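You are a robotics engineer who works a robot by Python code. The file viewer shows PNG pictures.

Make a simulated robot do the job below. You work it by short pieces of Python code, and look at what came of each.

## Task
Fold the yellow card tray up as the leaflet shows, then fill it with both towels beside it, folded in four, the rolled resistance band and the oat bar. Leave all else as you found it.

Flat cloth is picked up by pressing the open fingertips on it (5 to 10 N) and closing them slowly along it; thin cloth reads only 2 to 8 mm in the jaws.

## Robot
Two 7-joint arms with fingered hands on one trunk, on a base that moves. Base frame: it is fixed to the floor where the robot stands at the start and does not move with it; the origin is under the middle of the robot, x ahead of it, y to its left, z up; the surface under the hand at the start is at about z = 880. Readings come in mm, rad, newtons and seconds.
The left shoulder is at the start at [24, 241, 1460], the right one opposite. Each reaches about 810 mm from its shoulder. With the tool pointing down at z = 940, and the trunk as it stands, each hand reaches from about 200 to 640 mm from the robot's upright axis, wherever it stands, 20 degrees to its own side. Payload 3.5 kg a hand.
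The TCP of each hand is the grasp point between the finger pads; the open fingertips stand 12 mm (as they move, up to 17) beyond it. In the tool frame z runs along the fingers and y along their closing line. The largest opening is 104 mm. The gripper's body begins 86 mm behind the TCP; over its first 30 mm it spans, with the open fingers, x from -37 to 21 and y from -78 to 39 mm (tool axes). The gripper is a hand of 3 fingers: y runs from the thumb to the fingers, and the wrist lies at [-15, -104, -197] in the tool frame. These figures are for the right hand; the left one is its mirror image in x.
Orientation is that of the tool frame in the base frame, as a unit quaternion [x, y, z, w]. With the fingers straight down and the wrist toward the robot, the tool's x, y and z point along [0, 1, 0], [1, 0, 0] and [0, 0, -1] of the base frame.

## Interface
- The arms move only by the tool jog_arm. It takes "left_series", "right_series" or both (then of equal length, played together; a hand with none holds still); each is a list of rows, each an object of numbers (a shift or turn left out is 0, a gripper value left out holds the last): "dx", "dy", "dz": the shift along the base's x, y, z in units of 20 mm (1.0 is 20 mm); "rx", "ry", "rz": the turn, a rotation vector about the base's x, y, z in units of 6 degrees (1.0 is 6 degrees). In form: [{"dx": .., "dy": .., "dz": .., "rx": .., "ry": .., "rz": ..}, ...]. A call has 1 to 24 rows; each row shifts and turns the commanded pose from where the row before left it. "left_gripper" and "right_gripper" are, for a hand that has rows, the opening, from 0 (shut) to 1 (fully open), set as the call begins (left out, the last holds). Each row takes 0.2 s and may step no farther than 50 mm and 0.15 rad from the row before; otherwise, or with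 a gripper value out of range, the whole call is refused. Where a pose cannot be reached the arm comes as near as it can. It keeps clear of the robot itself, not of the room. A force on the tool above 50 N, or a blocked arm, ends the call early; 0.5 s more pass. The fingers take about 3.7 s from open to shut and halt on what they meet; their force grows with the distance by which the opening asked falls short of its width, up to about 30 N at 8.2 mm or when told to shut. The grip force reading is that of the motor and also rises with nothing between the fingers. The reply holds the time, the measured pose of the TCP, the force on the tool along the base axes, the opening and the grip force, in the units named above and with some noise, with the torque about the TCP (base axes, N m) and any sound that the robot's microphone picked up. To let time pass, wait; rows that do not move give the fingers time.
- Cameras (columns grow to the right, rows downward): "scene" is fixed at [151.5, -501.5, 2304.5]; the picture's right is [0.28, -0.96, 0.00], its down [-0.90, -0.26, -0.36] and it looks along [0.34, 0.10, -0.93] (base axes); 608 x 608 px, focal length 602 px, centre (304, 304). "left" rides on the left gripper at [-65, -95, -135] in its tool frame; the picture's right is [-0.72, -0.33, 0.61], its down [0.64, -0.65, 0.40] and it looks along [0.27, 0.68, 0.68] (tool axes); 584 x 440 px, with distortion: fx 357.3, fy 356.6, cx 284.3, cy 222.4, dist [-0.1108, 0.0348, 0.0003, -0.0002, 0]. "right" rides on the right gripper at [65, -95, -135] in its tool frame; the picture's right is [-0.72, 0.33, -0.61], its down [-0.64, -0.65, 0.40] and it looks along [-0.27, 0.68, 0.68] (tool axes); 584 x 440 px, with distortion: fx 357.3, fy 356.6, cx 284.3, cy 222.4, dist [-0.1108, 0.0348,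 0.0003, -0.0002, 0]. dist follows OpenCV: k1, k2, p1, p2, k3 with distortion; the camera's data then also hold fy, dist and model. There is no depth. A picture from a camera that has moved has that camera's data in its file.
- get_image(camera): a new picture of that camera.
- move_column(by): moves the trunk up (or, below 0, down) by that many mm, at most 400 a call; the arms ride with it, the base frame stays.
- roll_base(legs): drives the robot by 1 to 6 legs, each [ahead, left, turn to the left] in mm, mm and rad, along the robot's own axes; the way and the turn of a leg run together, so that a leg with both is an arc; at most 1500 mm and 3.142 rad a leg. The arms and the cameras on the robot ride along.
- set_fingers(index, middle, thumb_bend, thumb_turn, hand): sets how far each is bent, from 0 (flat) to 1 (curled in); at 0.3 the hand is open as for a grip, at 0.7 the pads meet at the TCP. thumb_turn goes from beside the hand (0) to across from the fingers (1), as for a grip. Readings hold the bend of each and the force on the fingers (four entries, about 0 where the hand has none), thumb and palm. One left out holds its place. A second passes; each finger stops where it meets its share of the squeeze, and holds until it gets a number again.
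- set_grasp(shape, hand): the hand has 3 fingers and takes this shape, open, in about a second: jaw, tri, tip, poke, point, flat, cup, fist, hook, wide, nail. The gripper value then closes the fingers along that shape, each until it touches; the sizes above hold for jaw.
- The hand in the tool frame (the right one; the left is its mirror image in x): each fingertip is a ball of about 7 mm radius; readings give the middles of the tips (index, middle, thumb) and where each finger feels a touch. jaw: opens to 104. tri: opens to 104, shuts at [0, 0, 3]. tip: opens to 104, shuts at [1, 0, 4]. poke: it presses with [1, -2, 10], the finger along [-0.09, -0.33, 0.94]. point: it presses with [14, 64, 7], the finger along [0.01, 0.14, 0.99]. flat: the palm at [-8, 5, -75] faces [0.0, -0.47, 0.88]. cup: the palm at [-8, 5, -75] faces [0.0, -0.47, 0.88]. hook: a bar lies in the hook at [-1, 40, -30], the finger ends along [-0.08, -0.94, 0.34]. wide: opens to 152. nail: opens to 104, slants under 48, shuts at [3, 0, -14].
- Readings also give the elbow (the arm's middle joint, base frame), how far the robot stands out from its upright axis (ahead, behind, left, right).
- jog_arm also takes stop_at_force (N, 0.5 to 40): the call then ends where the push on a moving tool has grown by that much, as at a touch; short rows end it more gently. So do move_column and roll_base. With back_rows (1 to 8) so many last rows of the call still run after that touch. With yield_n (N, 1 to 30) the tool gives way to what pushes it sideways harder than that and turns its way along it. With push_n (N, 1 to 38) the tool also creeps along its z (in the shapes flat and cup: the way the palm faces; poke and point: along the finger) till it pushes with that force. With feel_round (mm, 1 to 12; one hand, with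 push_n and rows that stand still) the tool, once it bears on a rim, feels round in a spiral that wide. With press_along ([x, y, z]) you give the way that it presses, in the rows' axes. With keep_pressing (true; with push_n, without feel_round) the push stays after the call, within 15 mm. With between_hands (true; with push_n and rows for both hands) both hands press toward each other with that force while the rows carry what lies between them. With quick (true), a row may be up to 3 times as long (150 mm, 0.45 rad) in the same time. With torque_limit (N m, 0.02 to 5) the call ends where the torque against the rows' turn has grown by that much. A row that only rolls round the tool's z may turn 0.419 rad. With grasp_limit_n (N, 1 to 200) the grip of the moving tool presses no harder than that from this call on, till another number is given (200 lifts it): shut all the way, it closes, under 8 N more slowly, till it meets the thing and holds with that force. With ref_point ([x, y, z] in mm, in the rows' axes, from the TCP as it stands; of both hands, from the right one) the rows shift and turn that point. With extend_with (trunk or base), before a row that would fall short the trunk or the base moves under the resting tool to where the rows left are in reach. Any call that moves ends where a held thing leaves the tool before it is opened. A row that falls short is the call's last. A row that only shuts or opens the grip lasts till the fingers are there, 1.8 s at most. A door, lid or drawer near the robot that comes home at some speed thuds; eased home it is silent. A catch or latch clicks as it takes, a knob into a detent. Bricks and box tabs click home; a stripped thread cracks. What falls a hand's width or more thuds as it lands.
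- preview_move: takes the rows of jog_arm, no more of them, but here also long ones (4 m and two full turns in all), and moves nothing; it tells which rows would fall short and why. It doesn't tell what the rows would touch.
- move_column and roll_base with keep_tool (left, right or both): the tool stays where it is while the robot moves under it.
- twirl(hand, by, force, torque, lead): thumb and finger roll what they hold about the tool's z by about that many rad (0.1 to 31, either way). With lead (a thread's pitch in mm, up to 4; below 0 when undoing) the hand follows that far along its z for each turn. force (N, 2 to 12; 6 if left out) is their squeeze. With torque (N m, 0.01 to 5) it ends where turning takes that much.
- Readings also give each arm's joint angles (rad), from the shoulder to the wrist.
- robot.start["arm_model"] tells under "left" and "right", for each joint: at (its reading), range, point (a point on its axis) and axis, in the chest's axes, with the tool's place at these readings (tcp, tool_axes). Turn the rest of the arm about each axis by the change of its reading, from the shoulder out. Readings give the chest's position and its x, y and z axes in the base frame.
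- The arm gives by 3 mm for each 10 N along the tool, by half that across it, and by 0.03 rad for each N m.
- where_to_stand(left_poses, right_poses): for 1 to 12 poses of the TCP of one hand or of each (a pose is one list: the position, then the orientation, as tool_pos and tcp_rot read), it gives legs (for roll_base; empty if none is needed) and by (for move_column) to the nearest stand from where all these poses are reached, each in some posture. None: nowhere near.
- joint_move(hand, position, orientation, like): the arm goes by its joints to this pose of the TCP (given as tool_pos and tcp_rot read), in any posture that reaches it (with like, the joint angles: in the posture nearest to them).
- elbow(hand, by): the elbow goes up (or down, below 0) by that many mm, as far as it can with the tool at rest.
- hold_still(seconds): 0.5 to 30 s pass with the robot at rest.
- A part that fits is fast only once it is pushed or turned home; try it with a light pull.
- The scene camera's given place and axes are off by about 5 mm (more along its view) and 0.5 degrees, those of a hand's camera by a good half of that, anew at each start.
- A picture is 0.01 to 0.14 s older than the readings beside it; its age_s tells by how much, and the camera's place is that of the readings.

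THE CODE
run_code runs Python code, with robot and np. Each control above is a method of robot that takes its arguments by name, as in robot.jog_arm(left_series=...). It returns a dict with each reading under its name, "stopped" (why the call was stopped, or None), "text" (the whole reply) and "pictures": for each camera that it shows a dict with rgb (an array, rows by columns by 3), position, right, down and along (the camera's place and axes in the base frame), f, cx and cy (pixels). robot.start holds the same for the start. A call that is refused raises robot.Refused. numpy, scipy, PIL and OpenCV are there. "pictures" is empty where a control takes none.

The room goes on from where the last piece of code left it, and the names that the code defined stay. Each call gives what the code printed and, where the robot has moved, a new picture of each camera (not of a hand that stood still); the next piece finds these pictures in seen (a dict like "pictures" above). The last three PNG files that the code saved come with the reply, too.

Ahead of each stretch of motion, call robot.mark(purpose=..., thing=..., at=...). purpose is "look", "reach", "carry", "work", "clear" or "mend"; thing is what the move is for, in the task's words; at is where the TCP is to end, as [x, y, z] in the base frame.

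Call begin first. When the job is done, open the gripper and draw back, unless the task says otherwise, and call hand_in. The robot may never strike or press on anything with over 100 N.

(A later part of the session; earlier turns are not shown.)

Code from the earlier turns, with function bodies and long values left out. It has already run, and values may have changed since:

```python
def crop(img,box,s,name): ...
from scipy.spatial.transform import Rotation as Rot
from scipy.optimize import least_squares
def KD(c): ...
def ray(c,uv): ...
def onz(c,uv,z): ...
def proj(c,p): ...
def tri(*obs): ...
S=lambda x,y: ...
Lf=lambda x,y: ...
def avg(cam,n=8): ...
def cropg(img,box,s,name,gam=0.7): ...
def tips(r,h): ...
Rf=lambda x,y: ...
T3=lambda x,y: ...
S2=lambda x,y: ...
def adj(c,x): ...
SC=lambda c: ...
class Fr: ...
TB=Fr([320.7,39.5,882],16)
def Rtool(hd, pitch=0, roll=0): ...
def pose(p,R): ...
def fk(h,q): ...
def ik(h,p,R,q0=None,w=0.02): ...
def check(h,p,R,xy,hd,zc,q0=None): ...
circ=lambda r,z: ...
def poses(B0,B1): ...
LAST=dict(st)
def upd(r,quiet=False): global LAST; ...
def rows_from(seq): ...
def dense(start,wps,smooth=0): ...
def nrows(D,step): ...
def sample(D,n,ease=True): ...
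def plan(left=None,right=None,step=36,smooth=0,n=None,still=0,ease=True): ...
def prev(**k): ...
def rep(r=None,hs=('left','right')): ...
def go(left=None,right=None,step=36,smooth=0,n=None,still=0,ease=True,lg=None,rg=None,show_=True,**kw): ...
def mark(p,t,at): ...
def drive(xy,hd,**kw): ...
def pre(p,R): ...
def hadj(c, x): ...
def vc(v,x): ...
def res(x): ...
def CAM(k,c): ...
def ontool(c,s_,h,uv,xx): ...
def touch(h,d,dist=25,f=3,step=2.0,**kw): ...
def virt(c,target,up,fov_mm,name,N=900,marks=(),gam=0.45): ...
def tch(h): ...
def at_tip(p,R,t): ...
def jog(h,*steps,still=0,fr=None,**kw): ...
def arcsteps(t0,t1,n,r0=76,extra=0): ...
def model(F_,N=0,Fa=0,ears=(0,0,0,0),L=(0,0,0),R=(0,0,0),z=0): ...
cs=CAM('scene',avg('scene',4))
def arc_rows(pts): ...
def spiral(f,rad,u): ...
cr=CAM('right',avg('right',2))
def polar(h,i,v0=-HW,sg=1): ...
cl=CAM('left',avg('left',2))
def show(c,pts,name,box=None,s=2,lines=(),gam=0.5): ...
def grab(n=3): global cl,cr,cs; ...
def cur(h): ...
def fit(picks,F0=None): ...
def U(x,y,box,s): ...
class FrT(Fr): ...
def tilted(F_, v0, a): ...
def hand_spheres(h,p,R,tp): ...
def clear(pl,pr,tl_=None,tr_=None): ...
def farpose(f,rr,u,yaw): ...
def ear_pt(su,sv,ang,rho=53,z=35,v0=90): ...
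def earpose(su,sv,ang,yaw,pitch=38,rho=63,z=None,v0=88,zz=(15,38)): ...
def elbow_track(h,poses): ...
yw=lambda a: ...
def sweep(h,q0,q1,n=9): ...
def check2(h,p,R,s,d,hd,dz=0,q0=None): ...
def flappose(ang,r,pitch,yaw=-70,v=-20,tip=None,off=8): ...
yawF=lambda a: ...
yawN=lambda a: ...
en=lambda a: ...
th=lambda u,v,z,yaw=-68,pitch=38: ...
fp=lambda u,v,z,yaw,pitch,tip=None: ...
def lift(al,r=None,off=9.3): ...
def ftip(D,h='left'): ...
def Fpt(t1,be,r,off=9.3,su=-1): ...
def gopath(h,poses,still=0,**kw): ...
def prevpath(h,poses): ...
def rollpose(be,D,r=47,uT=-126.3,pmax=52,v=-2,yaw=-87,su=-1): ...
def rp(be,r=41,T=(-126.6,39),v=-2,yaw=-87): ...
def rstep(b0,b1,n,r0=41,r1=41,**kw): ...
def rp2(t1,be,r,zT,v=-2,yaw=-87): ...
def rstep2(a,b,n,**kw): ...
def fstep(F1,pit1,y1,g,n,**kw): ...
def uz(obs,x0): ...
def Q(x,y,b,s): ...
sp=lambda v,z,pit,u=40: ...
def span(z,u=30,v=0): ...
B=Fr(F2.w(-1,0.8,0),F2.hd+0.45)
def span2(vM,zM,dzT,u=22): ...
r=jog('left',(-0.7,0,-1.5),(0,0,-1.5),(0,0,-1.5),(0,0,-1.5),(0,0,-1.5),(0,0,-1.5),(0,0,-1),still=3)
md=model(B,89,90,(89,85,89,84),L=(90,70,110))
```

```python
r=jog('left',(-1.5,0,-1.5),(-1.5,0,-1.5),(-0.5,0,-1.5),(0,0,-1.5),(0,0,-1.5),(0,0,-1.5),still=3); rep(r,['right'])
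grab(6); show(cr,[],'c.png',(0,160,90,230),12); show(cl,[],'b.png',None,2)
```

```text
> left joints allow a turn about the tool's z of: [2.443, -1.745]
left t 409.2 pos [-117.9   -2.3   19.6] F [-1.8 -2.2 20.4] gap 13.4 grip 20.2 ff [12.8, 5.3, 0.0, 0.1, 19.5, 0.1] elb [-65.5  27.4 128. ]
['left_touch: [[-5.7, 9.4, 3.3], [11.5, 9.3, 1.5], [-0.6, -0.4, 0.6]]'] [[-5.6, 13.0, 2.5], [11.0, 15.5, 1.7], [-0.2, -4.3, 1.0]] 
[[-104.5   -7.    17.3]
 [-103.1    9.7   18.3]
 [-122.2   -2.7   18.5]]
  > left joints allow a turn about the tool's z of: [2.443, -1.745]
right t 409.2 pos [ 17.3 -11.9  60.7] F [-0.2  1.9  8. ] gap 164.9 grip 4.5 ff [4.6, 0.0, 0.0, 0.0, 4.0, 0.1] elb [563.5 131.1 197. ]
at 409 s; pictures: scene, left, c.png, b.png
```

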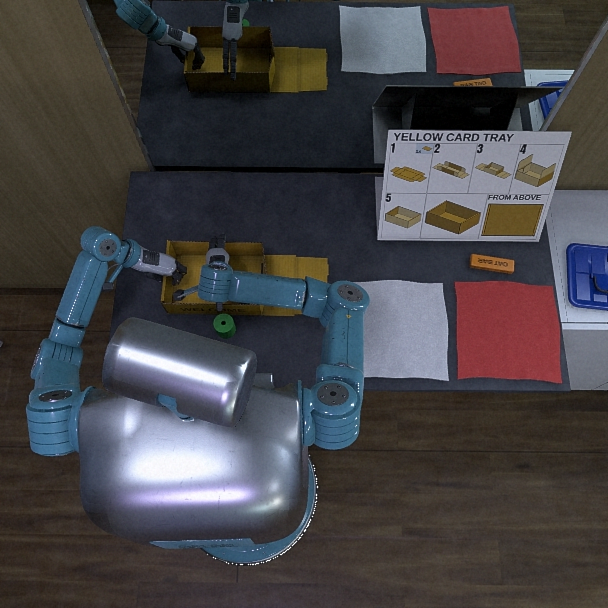

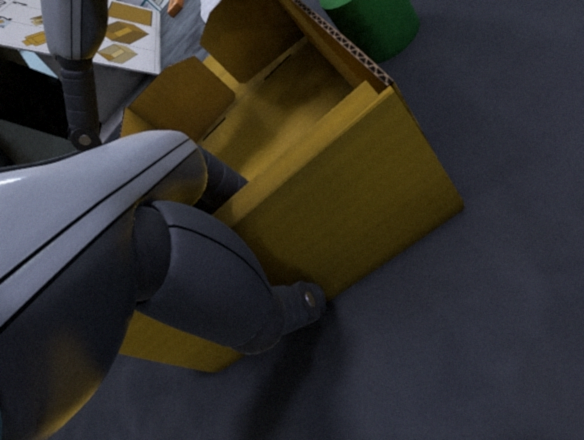

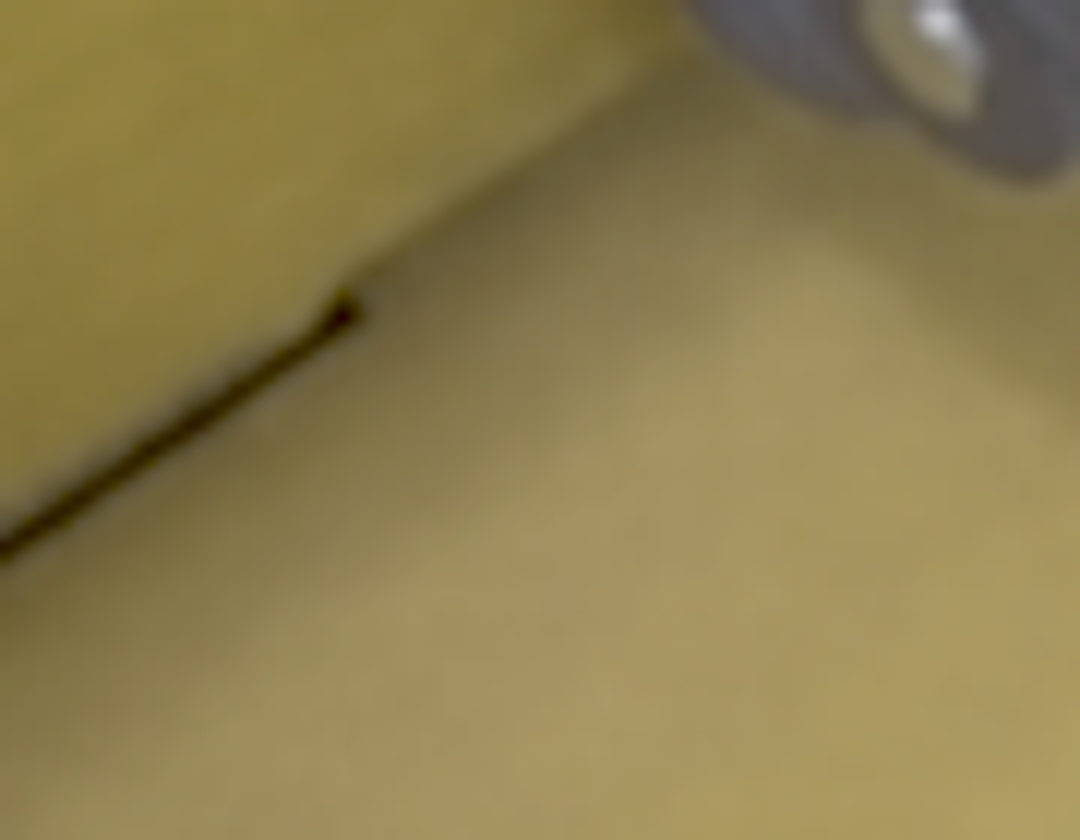

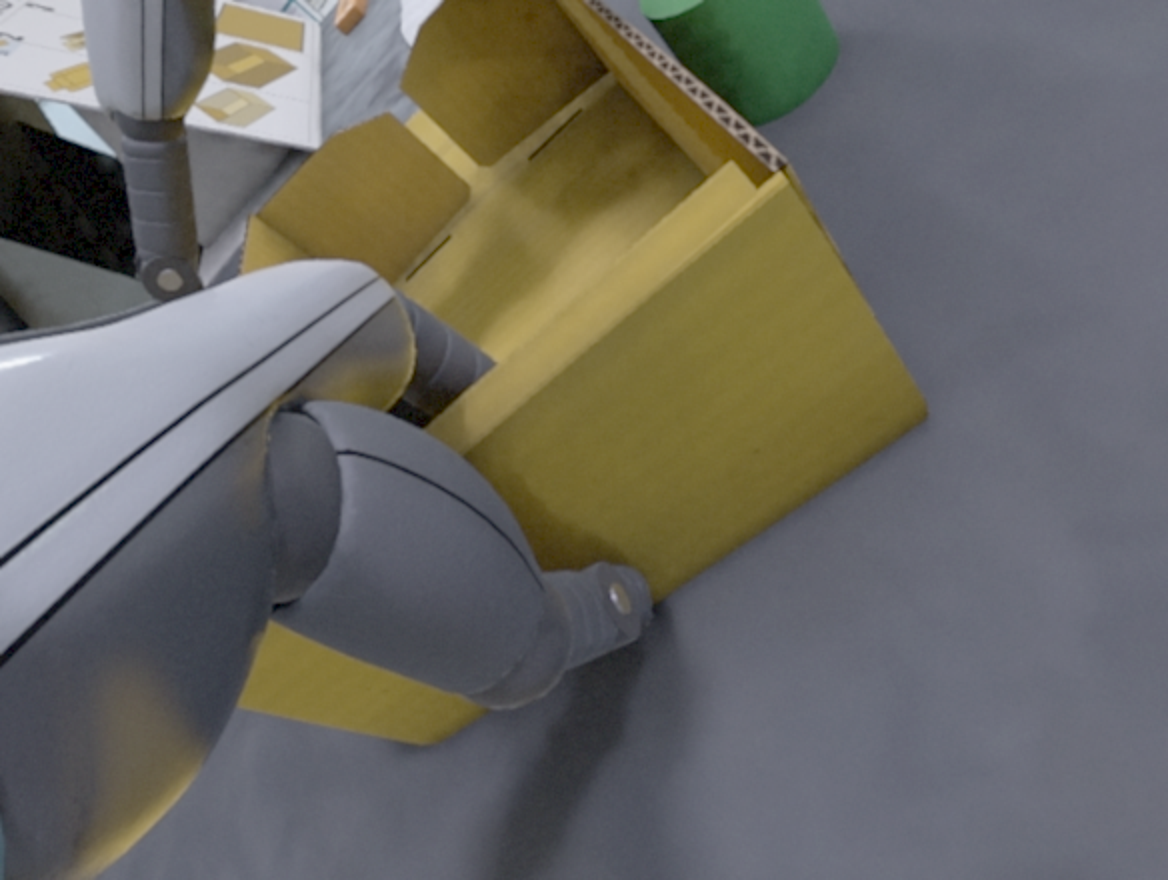

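```python
print([(k,LAST[k]) for k in LAST if not k.startswith(('left_','right_','text','pictures','chest'))])
Bt=Fr(B.w(1.5,-0.5,0),B.hd)
def uz(obs,x0):
    def f(x): return np.concatenate([(proj(c,Bt.w(x[0],v+x[2],x[1]))[0]-np.array(uv))*w for c,v,uv,w in obs]+[[x[2]*0.7]])
    s=least_squares(f,list(x0)+[0]); return s.x.round(1),f(s.x).round(1)
ls=[]
for u,z in((-119,78.5),(-110.4,78.5),(-110.4,82)): ls.append(Bt.w(np.array([[u,-77,z],[u,77,z]])))
ls.append(Bt.w(np.array([[-110.4,-77,0],[-110.4,77,0]])))
show(cr,[],'c.png',(0,20,240,260),4,ls); show(cl,[],'b.png',(300,50,440,170),8,ls); show(cs,[],'a.png',(145,225,215,325),10,ls)
```

```text
[('stopped', None), ('clock', 409.2), ('trunk travel left (down, up)', [-332.0, 423.0]), ('robot x, y, heading', [219.2, -289.1, 0.309]), ('stands out', [560.0, 240.0, 420.0, 340.0]), ('arm_model', {'left': {'at': [1.26693, 0.44872, -1.45944, 2.12599, 0.66445, -1.71566, 1.55666], 'range': [[-1.15192, 2.96706], [-0.40143, 2.56563], [-2.56563, 2.56563], [0.03491, 2.51327], [-2.86234, 2.86234], [-2.00713, 2.00713], [-3.00197, 3.00197]], 'point': [[20.0, 173.5, 0.0], [20.0, 240.5, 0.0], [97.8, 279.8, -24.4], [292.1, 345.6, -82.0], [313.1, 254.5, -78.0], [298.8, 67.2, -54.8], [332.3, 67.2, -98.4]], 'axis': [[0.0, -1.0, 0.0], [0.2992, 0.0, 0.9542], [-0.8597, -0.4338, 0.2696], [-0.2514, -0.1, -0.9627], [0.0754, 0.9896, -0.1225], [-0.7929, -0.015, -0.6091], [-0.6092, -0.0013, 0.793]], 'slides': [False, False, False, False, False, False, False], 'tcp': [405.1, 52.3, -251.1], 'tool_axes': [[-0.0015, 1.0, 0.0004], [1.0, 0.0015, 0.0092], [0.0092, 0.0005, -1.0]]}, 'right': {'at': [-0.09756, 0.48346, 0.07016, 1.87518, 0.44244, -1.11998, 0.08866], 'range': [[-1.15192, 2.96706], [-0.40143, 2.56563], [-2.56563, 2.56563], [0.03491, 2.51327], [-2.86234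, 2.86234], [-2.00713, 2.00713], [-3.00197, 3.00197]], 'point': [[20.0, -173.5, 0.0], [20.0, -240.5, 0.0], [12.2, -282.6, -79.7], [22.6, -382.5, -267.6], [115.8, -388.6, -274.3], [300.5, -373.5, -236.0], [334.1, -373.5, -279.6]], 'axis': [[0.0, -1.0, 0.0], [-0.9952, 0.0, 0.0974], [-0.0862, -0.4648, -0.8812], [-0.0246, -0.8833, 0.4682], [0.976, 0.0801, 0.2023], [0.0704, -0.996, 0.0549], [0.6106, -0.0005, -0.7919]], 'slides': [False, False, False, False, False, False, False], 'tcp': [407.2, -358.5, -432.1], 'tool_axes': [[-0.0002, 1.0, -0.0008], [0.9999, 0.0002, 0.0111], [0.0111, -0.0008, -0.9999]]}}), ("left joints allow a turn about the tool's z of", [2.443, -1.745]), ("right joints allow a turn about the tool's z of", [1.745, -3.84]), ('stopped in row 8 (left hand)', "the force on the tool changed by as much as was asked; the commanded pose now lies on the row's line, as far along as the tool got"), ('stopped in row 11 (right hand)', "the force on the tool changed by as much as was asked; the commanded pose now lies on the row's line, as far along as the tool got"), ('stopped in row 8 (right hand)', "the force on the tool changed by as much as was asked; the commanded pose now lies on the row's line, as far along as the tool got"), ('stopped in row 7 (right hand)', "the force on the tool changed by as much as was asked; the commanded pose now lies on the row's line, as far along as the tool got"), ('stopped in row 6 (right hand)', "the force on the tool changed by as much as was asked; the commanded pose now lies on the row's line, as far along as the tool got"), ('left hand out of reach, approached as far as the arm can', 'row 9 (row 9: the arm is stretched; short by 9.0 mm and 0.017 rad)'), ('right hand out of reach, approached as far as the arm can', 'row 5 (row 5: joint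 4, 5 at its end (1 is at the shoulder); short by 1.0 mm and 0.052 rad)'), ('cut short', 'leg 1'), ('stopped in row 4 (left hand)', "the force on the tool changed by as much as was asked; the commanded pose now lies on the row's line, as far along as the tool got"), ('stopped in row 5 (right hand)', "the force on the tool changed by as much as was asked; the commanded pose now lies on the row's line, as far along as the tool got"), ('stopped in row 3 (right hand)', 'the held thing left the tool; the commanded pose is now the measured one')]
at 409 s; pictures: c.png, b.png, a.png
```

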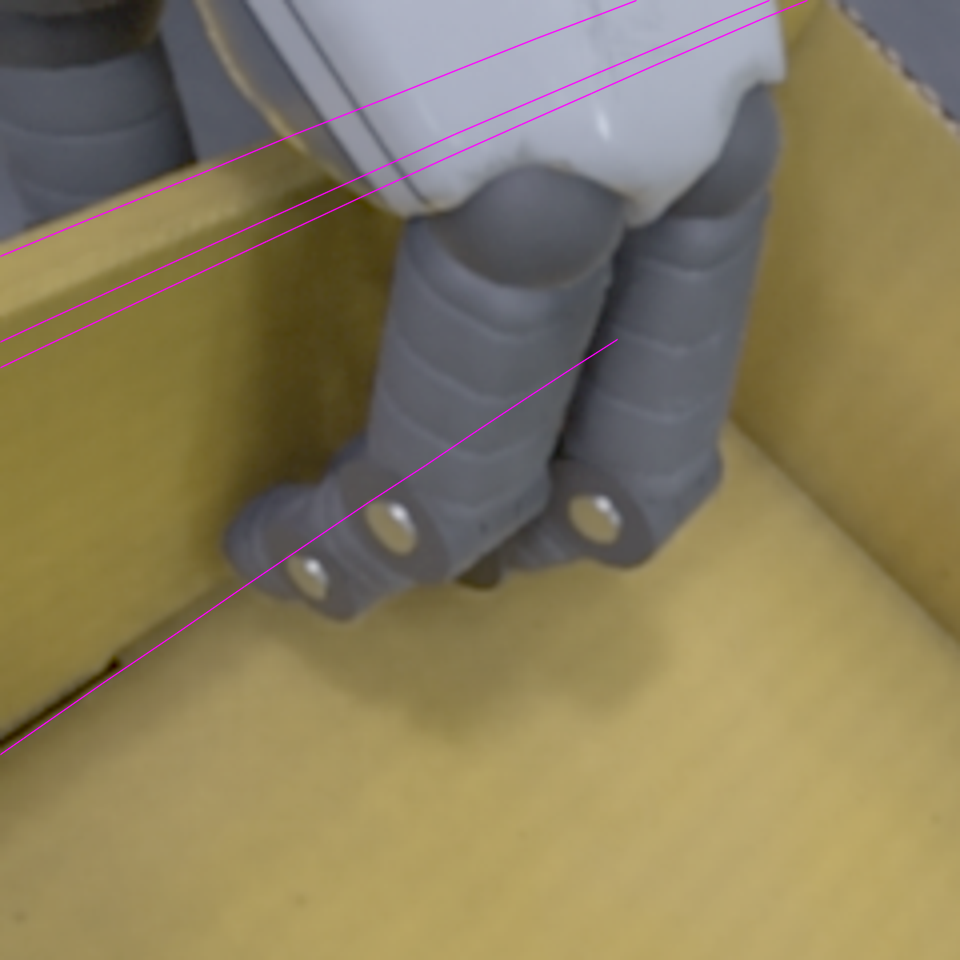

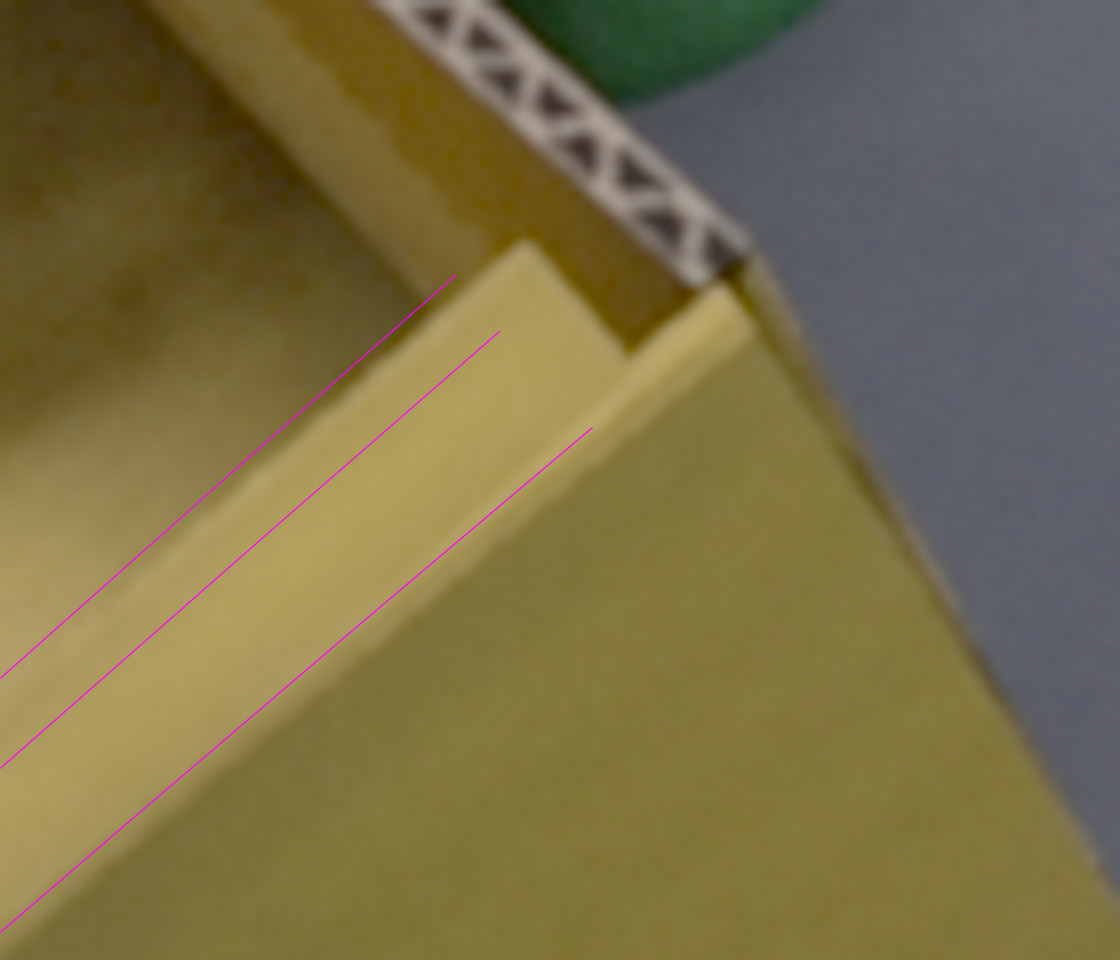

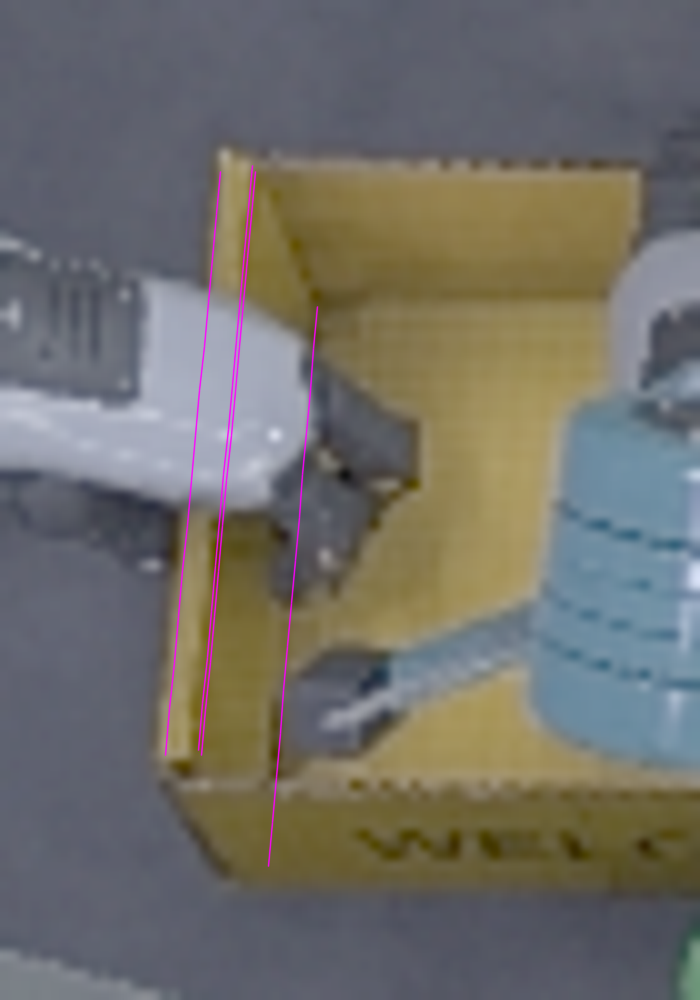

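```python
p,R=cur('left'); piv=np.array(LAST['left_tool_pos'])+R@np.array([3,9,2.]); d0=p-np.array(LAST['left_tool_pos'])
P=[]
for t in np.linspace(0,1,9)[1:]:
    Rr=Rot.from_rotvec(-B.v*np.radians(14*t)).as_matrix()
    P.append((piv+Rr@(np.array(LAST['left_tool_pos'])-piv)+d0+[0,0,-1*t],Rr@R))
print(np.degrees(np.arcsin(P[-1][1][2,1])), B.l(P[-1][0]-d0+P[-1][1]@np.array([8,5,-75])))
prevpath('left',P)
r=gopath('left',P,still=2); rep(r,['right'])
grab(6); show(cr,[],'c.png',(0,20,240,260),4,ls); show(cl,[],'b.png',None,2)
```

```text
15.193944595911127 [-133.5    5.5   90. ]
every row is in reach
left fingertips at the last pose, as now bent (base frame): [[613.0, -33.0, 888.0], [630.0, -29.0, 890.0], [613.0, -15.0, 886.0]]
  > left joints allow a turn about the tool's z of: [2.269, -2.269]
left t 411.3 pos [-119.2   -2.2   17.3] F [-1.4 -3.6 23.2] gap 14.3 grip 20.5 ff [21.1, 5.0, 0.0, 0.1, 27.3, 0.0] elb [-69.5   9.8 117. ]
['left_touch: [[-9.1, 24.1, -58.0], [11.7, 11.3, 0.7], [0.0, 0.9, 1.0]]'] [[-5.6, 13.8, 2.1], [10.6, 17.0, 3.1], [-0.2, -2.6, 0.2]] 
[[-105.    -6.8   18.6]
 [-102.8    9.6   18.3]
 [-121.7   -2.6   16.5]]
  > left joints allow a turn about the tool's z of: [2.269, -2.269]
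right t 411.3 pos [ 17.5 -12.   60.7] F [-0.3  2.3  7.7] gap 164.9 grip 4.7 ff [4.6, 0.0, 0.0, 0.0, 3.7, 0.0] elb [563.5 131.1 197. ]
at 411 s; pictures: scene, left, c.png, b.png
```

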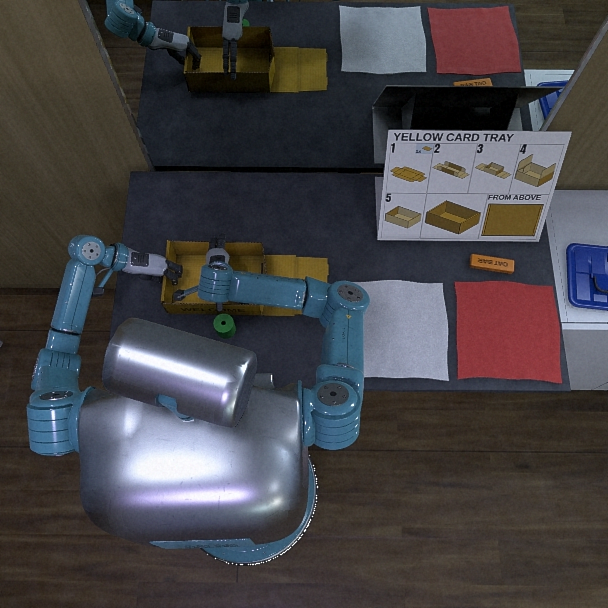

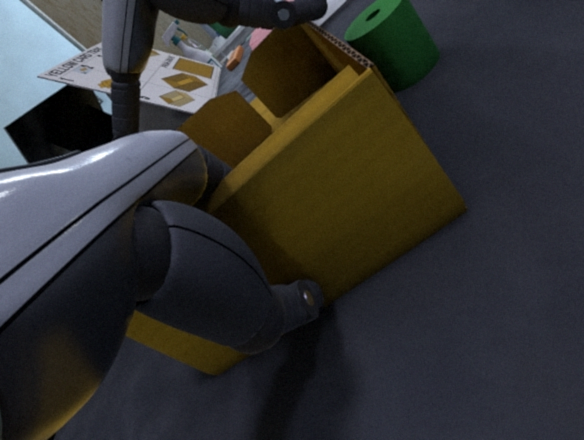

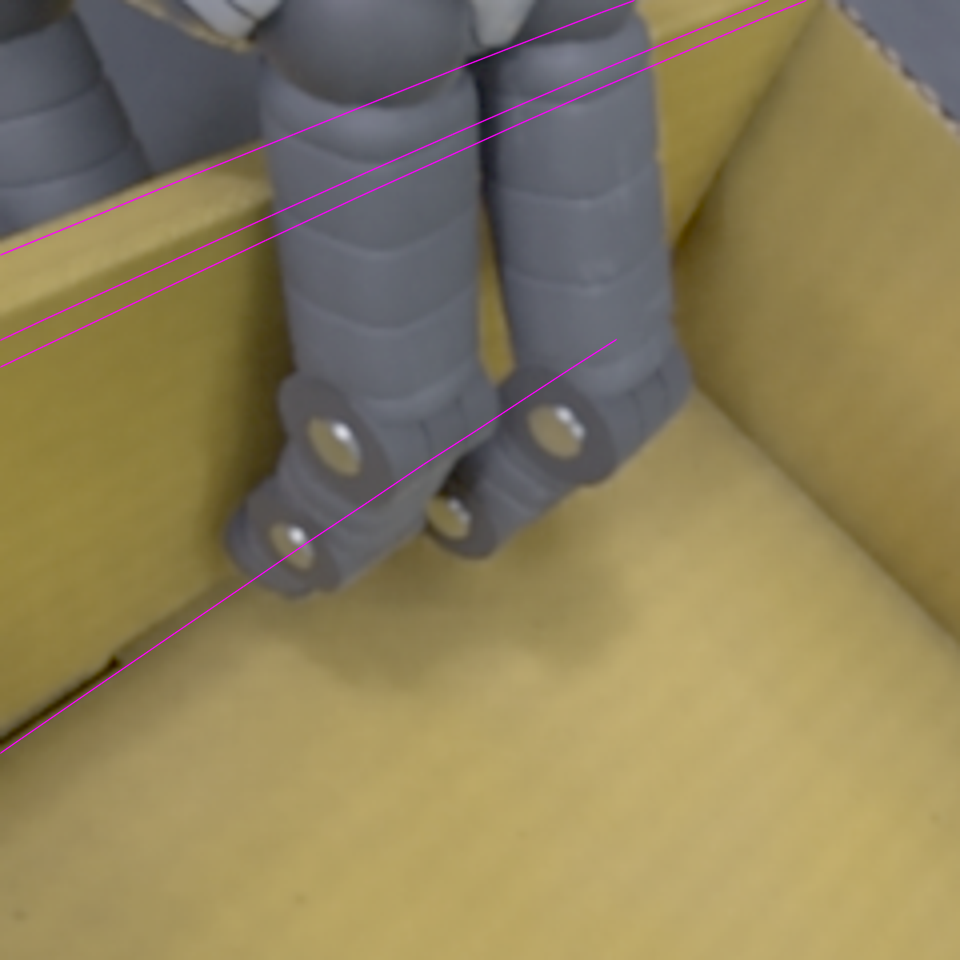

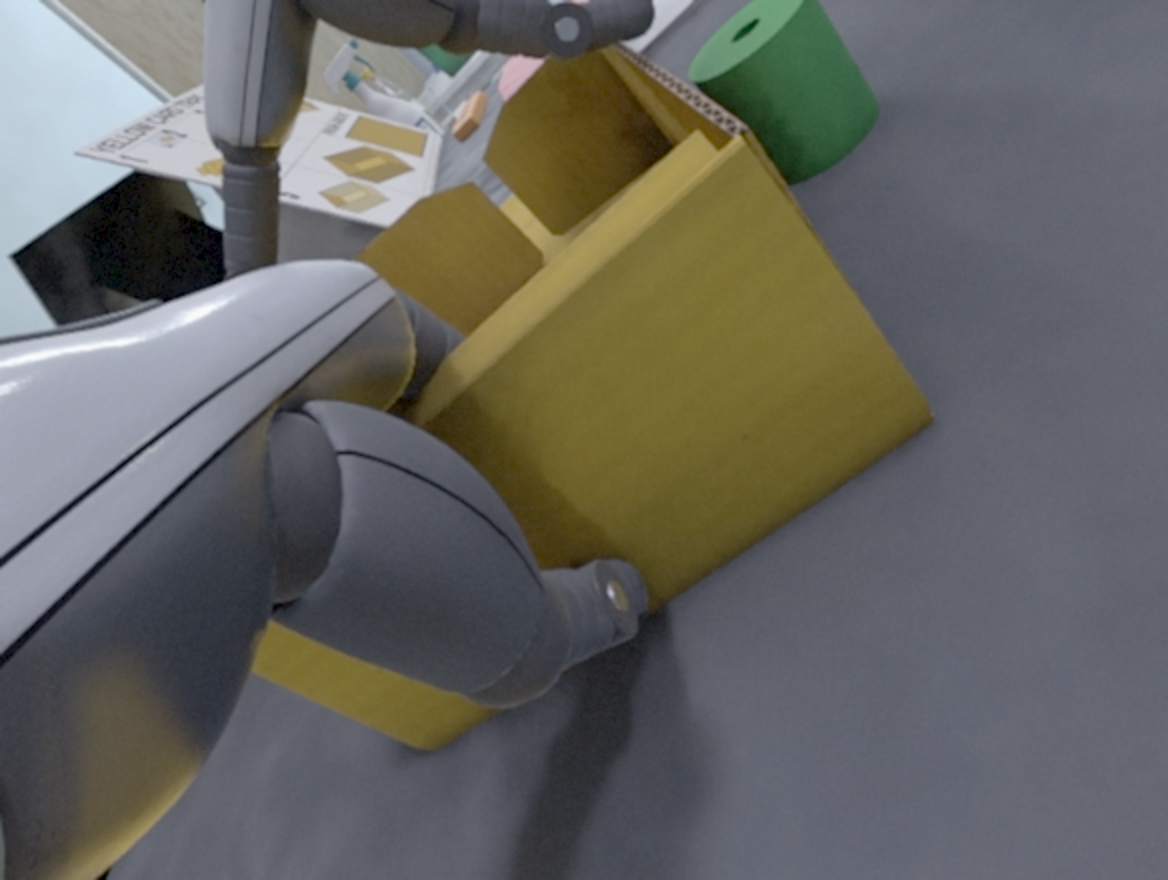

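```python
p,R=cur('left'); m=np.array(LAST['left_tool_pos']); piv=m+R@np.array([3,5,2.]); d0=p-m
P=[]
for t in np.linspace(0,1,7)[1:]:
    Rr=Rot.from_rotvec(B.v*np.radians(10*t)).as_matrix()
    P.append((piv+Rr@(m-piv)+d0+[0,0,8*t],Rr@R))
r=gopath('left',P,still=2); rep(r,['right']); print(np.degrees(np.arcsin(cur('left')[1][2,1])))
grab(6); show(cr,[],'c.png',(0,20,240,260),4,ls)
# candidate press poses for the right hand
SH=[[6,7,4],[-11,7,4],[0,-8,3]]
Lp=(np.array(LAST['left_tool_pos']),cur('left')[1])
for v in (-50,-60):
  for yaw in (90,70,50,30):
    for pit in (0,15,30):
        w=at_tip(B.w(-112,v,90),Rtool(B.hd+yaw,pit),[-2,7,4]); q,e,a,pts=check2('right',*w,288.3,-188.2,17.7,0,LAST['right_joint angles'])
        print(v,yaw,pit,clear(Lp,w,None,SH),q.round(1),round(e,1),TB.l(pts[3]).round())
```

```text
> left joints allow a turn about the tool's z of: [2.443, -1.92]
left t 413.1 pos [-119.2   -2.3   19.3] F [-0.8 -1.5  6.6] gap 13.7 grip 19.8 ff [11.0, 4.6, 0.1, 0.0, 16.2, 0.0] elb [-69.1  22.2 125. ]
['left_touch: [[-5.2, 10.6, 2.8], [10.6, 12.5, 1.2], [-0.5, 1.8, 0.5]]'] [[-5.6, 13.8, 2.1], [11.1, 16.0, 2.8], [-0.2, -2.6, 0.2]] 
[[-104.9   -7.    18.4]
 [-103.7    9.8   17.9]
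 [-121.7   -2.7   18.9]]
  > left joints allow a turn about the tool's z of: [2.443, -1.92]
right t 413.1 pos [ 17.3 -11.7  60.6] F [0.1 0.6 8.6] gap 164.9 grip 4.2 ff [4.0, 0.0, 0.0, 0.0, 4.9, 0.0] elb [563.5 131.1 197. ]
4.973618590331239
-50 90 0 (np.float64(2.4), 5, 10) [ 1.1  0.  -1.1  1.6  1.1 -1.3 -0.3] 0.0 [504. 137. 206.]
-50 90 15 (np.float64(7.9), 5, 10) [ 1.   0.2 -1.   1.7  1.2 -1.1 -0.4] 0.0 [545. 116. 173.]
-50 90 30 (np.float64(10.4), 0, 10) [ 0.8  0.2 -0.9  1.7  1.3 -0.9 -0.6] 0.0 [559.  75. 130.]
-50 70 0 (np.float64(-3.8), 5, 10) [ 1.2  0.1 -1.2  1.7  0.9 -1.3  0.3] 0.0 [519. 145. 219.]
-50 70 15 (np.float64(0.8), 0, 9) [ 1.2  0.3 -1.4  1.9  0.8 -0.9  0.4] 0.0 [573. 141. 218.]
-50 70 30 (np.float64(8.4), 0, 10) [ 1.2  0.4 -1.6  1.9  0.4 -0.5  0.8] 0.0 [611. 138. 232.]
-50 50 0 (np.float64(-12.5), 0, 9) [ 1.2  0.1 -1.3  1.8  0.7 -1.4  0.7] 0.0 [508. 146. 223.]
-50 50 15 (np.float64(-3.0), 0, 9) [ 1.2  0.2 -1.4  2.   0.4 -1.2  0.9] 0.0 [550. 140. 211.]
-50 50 30 (np.float64(8.3), 0, 10) [ 1.1  0.3 -1.5  2.   0.  -1.   1.1] 0.0 [581. 122. 189.]
-50 30 0 (np.float64(-18.0), 0, 9) [ 1.2 -0.  -1.3  1.8  0.5 -1.6  1.1] 0.0 [480. 141. 220.]
-50 30 15 (np.float64(-4.0), 0, 9) [ 1.1  0.  -1.5  1.9  0.2 -1.5  1.2] 0.0 [505. 137. 205.]
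-50 30 30 (np.float64(9.7), 0, 10) [ 1.1  0.1 -1.6  2.  -0.1 -1.5  1.4] 0.0 [522. 127. 188.]
-60 90 0 (np.float64(11.6), 5, 10) [ 1.1  0.  -1.1  1.6  1.1 -1.3 -0.2] 0.0 [507. 137. 205.]
-60 90 15 (np.float64(16.1), 5, 10) [ 1.   0.2 -1.1  1.7  1.2 -1.1 -0.3] 0.0 [549. 116. 174.]
-60 90 30 (np.float64(20.3), 0, 10) [ 0.8  0.2 -0.9  1.7  1.3 -0.9 -0.6] 0.0 [566.  75. 131.]
-60 70 0 (np.float64(3.1), 5, 9) [ 1.2  0.1 -1.3  1.7  0.9 -1.3  0.3] 0.0 [520. 145. 218.]
-60 70 15 (np.float64(10.7), 0, 9) [ 1.2  0.3 -1.4  1.9  0.8 -0.9  0.5] 0.0 [574. 141. 218.]
-60 70 30 (np.float64(18.2), 0, 10) [ 1.2  0.4 -1.6  2.   0.4 -0.5  0.8] 0.0 [612. 135. 226.]
-60 50 0 (np.float64(-2.8), 0, 9) [ 1.2  0.1 -1.3  1.8  0.7 -1.4  0.8] 0.0 [508. 146. 222.]
-60 50 15 (np.float64(6.4), 0, 9) [ 1.2  0.2 -1.4  2.   0.4 -1.2  0.9] 0.0 [549. 139. 210.]
-60 50 30 (np.float64(17.7), 0, 9) [ 1.1  0.3 -1.5  2.1 -0.  -1.   1.1] 0.0 [580. 121. 187.]
-60 30 0 (np.float64(-8.4), 0, 9) [ 1.2 -0.  -1.4  1.8  0.5 -1.6  1.1] 0.0 [479. 140. 218.]
-60 30 15 (np.float64(4.9), 0, 9) [ 1.1  0.  -1.5  2.   0.2 -1.6  1.3] 0.0 [503. 135. 203.]
-60 30 30 (np.float64(19.4), 0, 9) [ 1.1  0.1 -1.7  2.  -0.2 -1.5  1.4] 0.0 [519. 126. 187.]
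at 413 s; pictures: scene, left, c.png
```

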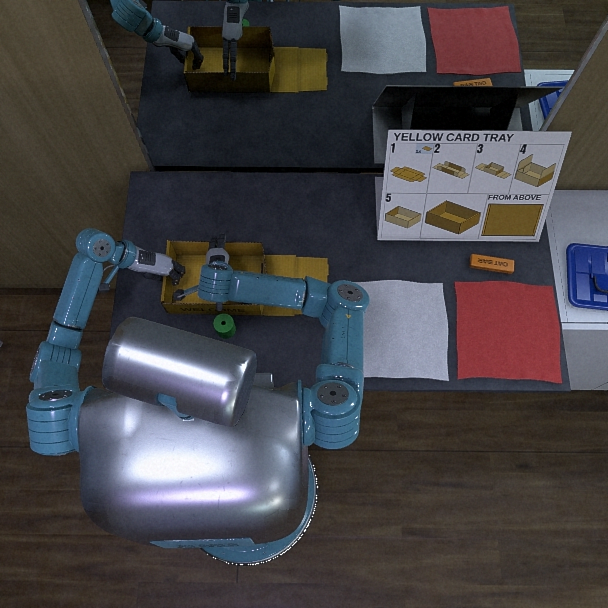

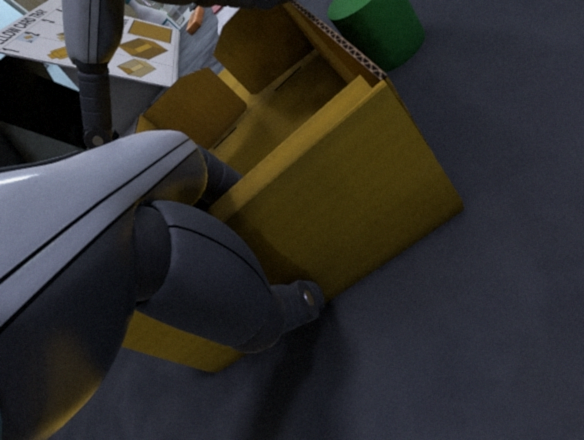

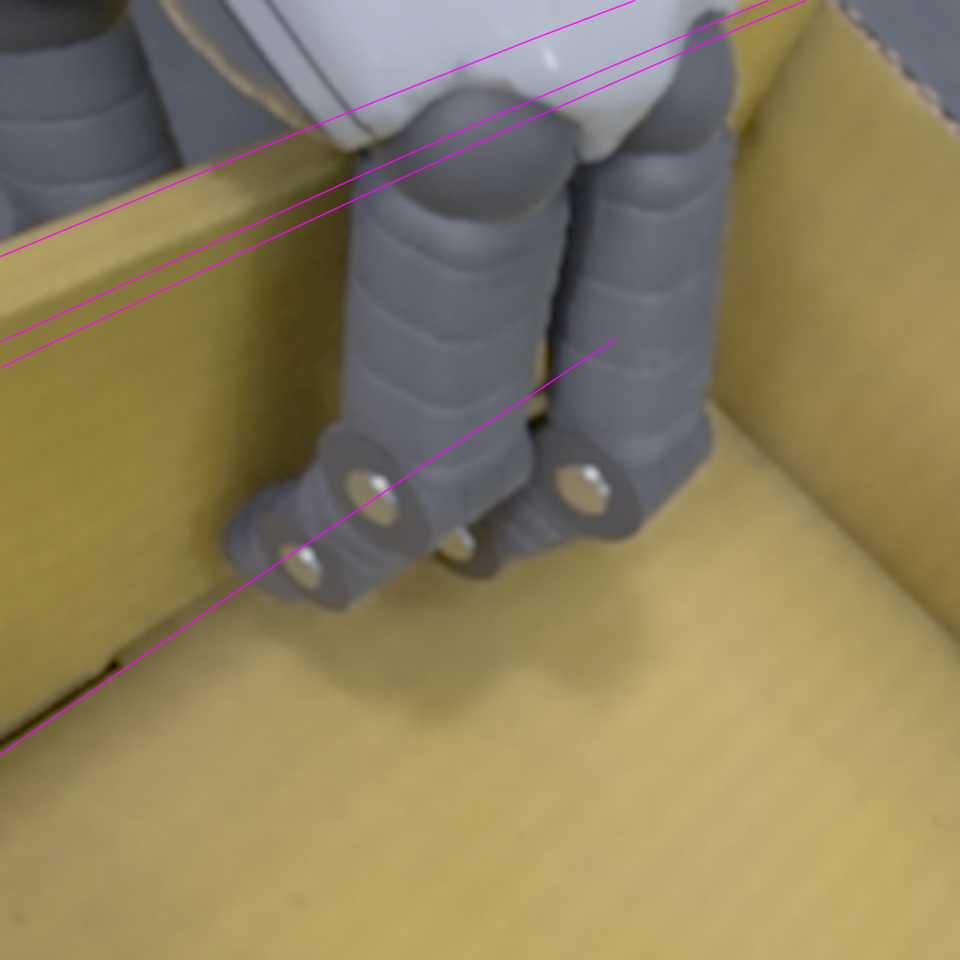

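```python
PK=np.array([1,-2,10.]); PD=np.array([-0.09,-0.33,0.94]); PD/=np.linalg.norm(PD)
def pokeR(yaw,lean=0):
    R=Rtool(B.hd+yaw,19.3); d=R@PD; e=np.array([0,0,-1.]); e=Rot.from_rotvec(B.u*np.radians(lean)).as_matrix()@e
    ax=np.cross(d,e); return Rot.from_rotvec(ax/np.linalg.norm(ax)*np.arcsin(np.linalg.norm(ax))).as_matrix()@R
Lp=(np.array(LAST['left_tool_pos']),cur('left')[1]); PT_=[[2,0,3],[-11,10,-20],[0,-25,-20]]
for yaw in (60,75,90):
    for lean in (0,8):
        w=at_tip(B.w(-111,-58,83),pokeR(yaw,lean),PK); print(yaw,lean,clear(Lp,w,None,PT_),(w[1]@PD)@B.M,elbow_track('right',[w]).round())
Rp=pokeR(80,6); hov=at_tip(B.w(-111,-58,97),Rp,PK)
p,R=cur('right')
W=[(p+[0,0,25],R),(B.w(5,-45,115),Rtool(B.hd+35,8))]
W2=[at_tip(B.w(-70,-75,112),pokeR(70,6),PK),hov]
print([clear(Lp,w) for w in W],[clear(Lp,w,None,PT_) for w in W2]); prev(right=W+W2,smooth=12,step=30)
mark('reach','top of the left end wall of the yellow tray',hov[0])
r=go(right=W,smooth=12,step=28)
r=upd(robot.set_grasp(shape='poke',hand='right')); print(LAST['right_fingertips']); rep(r)
```

```text
60 0 (np.float64(-0.9), 0, 9) [-0.  0. -1.] [[580. 135. 210.   0.]]
60 8 (np.float64(7.8), 0, 9) [-0.   0.1 -1. ] [[582. 137. 214.   0.]]
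75 0 (np.float64(2.0), 0, 9) [-0.  0. -1.] [[579. 128. 198.   0.]]
75 8 (np.float64(10.8), 0, 9) [-0.   0.1 -1. ] [[590. 146. 237.   0.]]
90 0 (np.float64(8.3), 0, 9) [-0.  0. -1.] [[537. 103. 156.   0.]]
90 8 (np.float64(17.0), 0, 9) [ 0.   0.1 -1. ] [[558. 113. 171.   0.]]
[(np.float64(94.7), 9, 8), (np.float64(35.0), 0, 8)] [(np.float64(47.0), 0, 9), (np.float64(13.9), 0, 9)]
preview 19 right hand would fall short: row 19 (row 19: the arm would meet the other arm; short by 6.0 mm and 0.017 rad; the last pose is in reach with the trunk moved by -50.0 mm; with extend_with the robot looks for a place from which the rows are in reach)
right fingertips at the last pose, as now bent (base frame): [[547.0, 37.0, 1045.0], [566.0, 50.0, 1046.0], [574.0, -127.0, 976.0]]
STOP stopped in row 3 (right hand): the held thing left the tool; the commanded pose is now the measured one
  > right joints allow a turn about the tool's z of: [1.745, -4.014]
  > stopped in row 3 (right hand): the held thing left the tool; the commanded pose is now the measured one
right t 414.4 pos [ 15.3 -16.7  86.5] F [-0.2  0.1  0.2] gap 165.8 grip 0.1 ff [0.1, 0.1, 0.0, 0.0, 0.1, 0.0] elb [569.  135.7 206. ]
[[1.2, 5.0, 4.6], [-8.9, -3.2, -41.4], [12.2, 1.7, -38.4]]
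left t 416.0 pos [-119.4   -2.    19.8] F [-0.8  0.1  2.4] gap 13.2 grip 20.3 ff [10.6, 4.5, 0.0, 0.0, 15.1, 0.0] elb [-69.1  22.2 125. ]
right t 416.0 pos [ 15.3 -17.   86.8] F [-0.1  0.1  0.3] gap 0.0 grip 0.0 ff [0.0, 0.0, 0.1, 0.0, 0.0, 0.0] elb [569.  135.7 206. ]
at 416 s; pictures: scene, right
```

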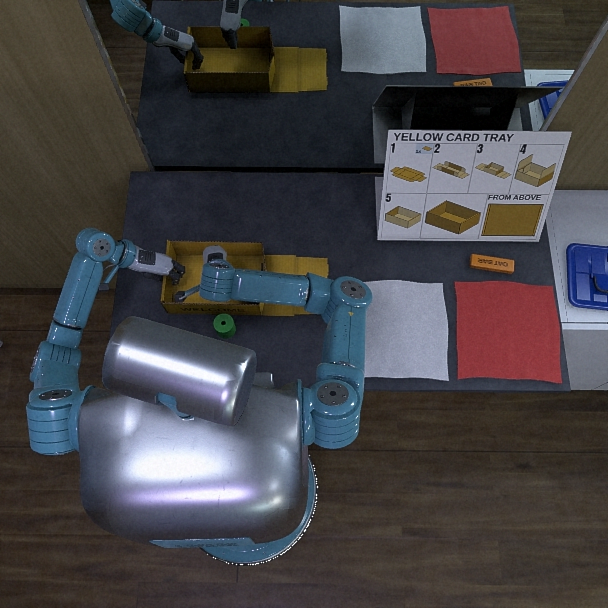

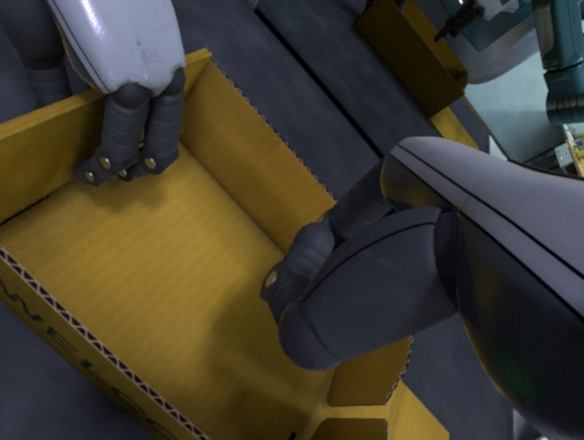

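```python
print(LAST['right_fingertips'])
for yaw,lean,v in ((80,6,-58),(85,10,-60),(90,12,-62),(75,14,-62)):
    Rp=pokeR(yaw,lean); W=[(B.w(0,-50,112),Rtool(B.hd+35,10)),at_tip(B.w(-70,-72,105),pokeR(70,lean),PK),at_tip(B.w(-111,v,95),Rp,PK),at_tip(B.w(-111,v,65),Rp,PK)]
    print(yaw,lean,v,clear(Lp,at_tip(B.w(-111,v,83),Rp,PK))); prev(right=W,smooth=8,step=34)
```

```text
[[1.2, 5.0, 4.6], [-8.9, -3.2, -41.4], [12.2, 1.7, -38.4]]
80 6 -58 (np.float64(11.4), 0, 9)
preview 16 every row is in reach
right fingertips at the last pose, as now bent (base frame): [[563.0, -36.0, 954.0], [575.0, -59.0, 995.0], [554.0, -55.0, 993.0]]
85 10 -60 (np.float64(19.9), 0, 9)
preview 17 every row is in reach
right fingertips at the last pose, as now bent (base frame): [[561.0, -37.0, 954.0], [572.0, -59.0, 996.0], [550.0, -57.0, 992.0]]
90 12 -62 (np.float64(26.3), 0, 9)
preview 18 every row is in reach
right fingertips at the last pose, as now bent (base frame): [[558.0, -37.0, 954.0], [569.0, -58.0, 996.0], [548.0, -58.0, 992.0]]
75 14 -62 (np.float64(22.5), 0, 9)
preview 16 every row is in reach
right fingertips at the last pose, as now bent (base frame): [[559.0, -37.0, 954.0], [564.0, -63.0, 995.0], [543.0, -57.0, 991.0]]
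at 416 s; pictures: scene
```

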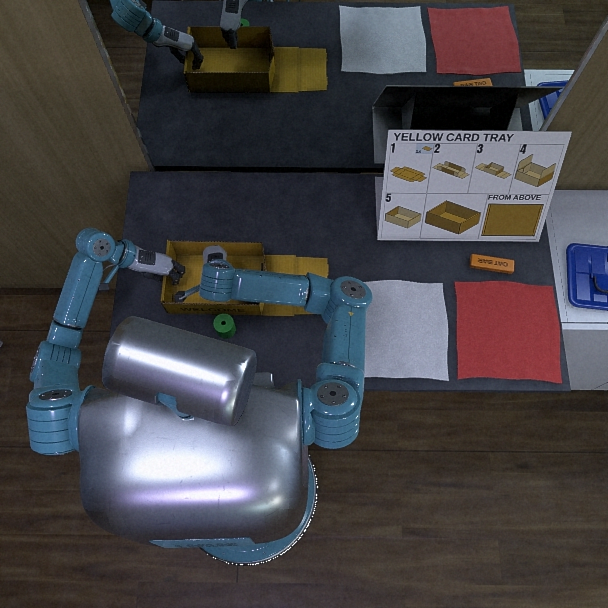

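```python
Rp=pokeR(82,8); W=[(B.w(0,-50,112),Rtool(B.hd+35,10)),at_tip(B.w(-70,-72,105),pokeR(70,8),PK),at_tip(B.w(-111,-59,92),Rp,PK)]
r=go(right=W,smooth=10,step=30); tch('right')
grab(5); T=tips(LAST,'right')[:1]; ap=[B.w(np.array([[-110.7,-77,82.5],[-110.7,77,82.5]]))]
show(cr,T,'c.png',None,2,ap); show(cl,T,'b.png',None,2,ap)
```

```text
> right joints allow a turn about the tool's z of: [1.745, -0.175]
right t 419.9 pos [-109.9  -58.6  102.5] F [-0.7 -0.   1.2] gap 0.0 grip 0.1 ff [0.0, 0.0, 0.1, 0.0, 0.0, 0.0] elb [589.3 155.8 261. ]
[] [[3.7, -0.3, 3.3], [-8.4, -4.2, -46.9], [5.5, -4.1, -40.9]] 
[[-111.3  -62.    99.1]
 [ -88.9  -55.3  145.4]
 [ -92.9  -68.5  139. ]]
at 420 s; pictures: scene, right, c.png, b.png
```

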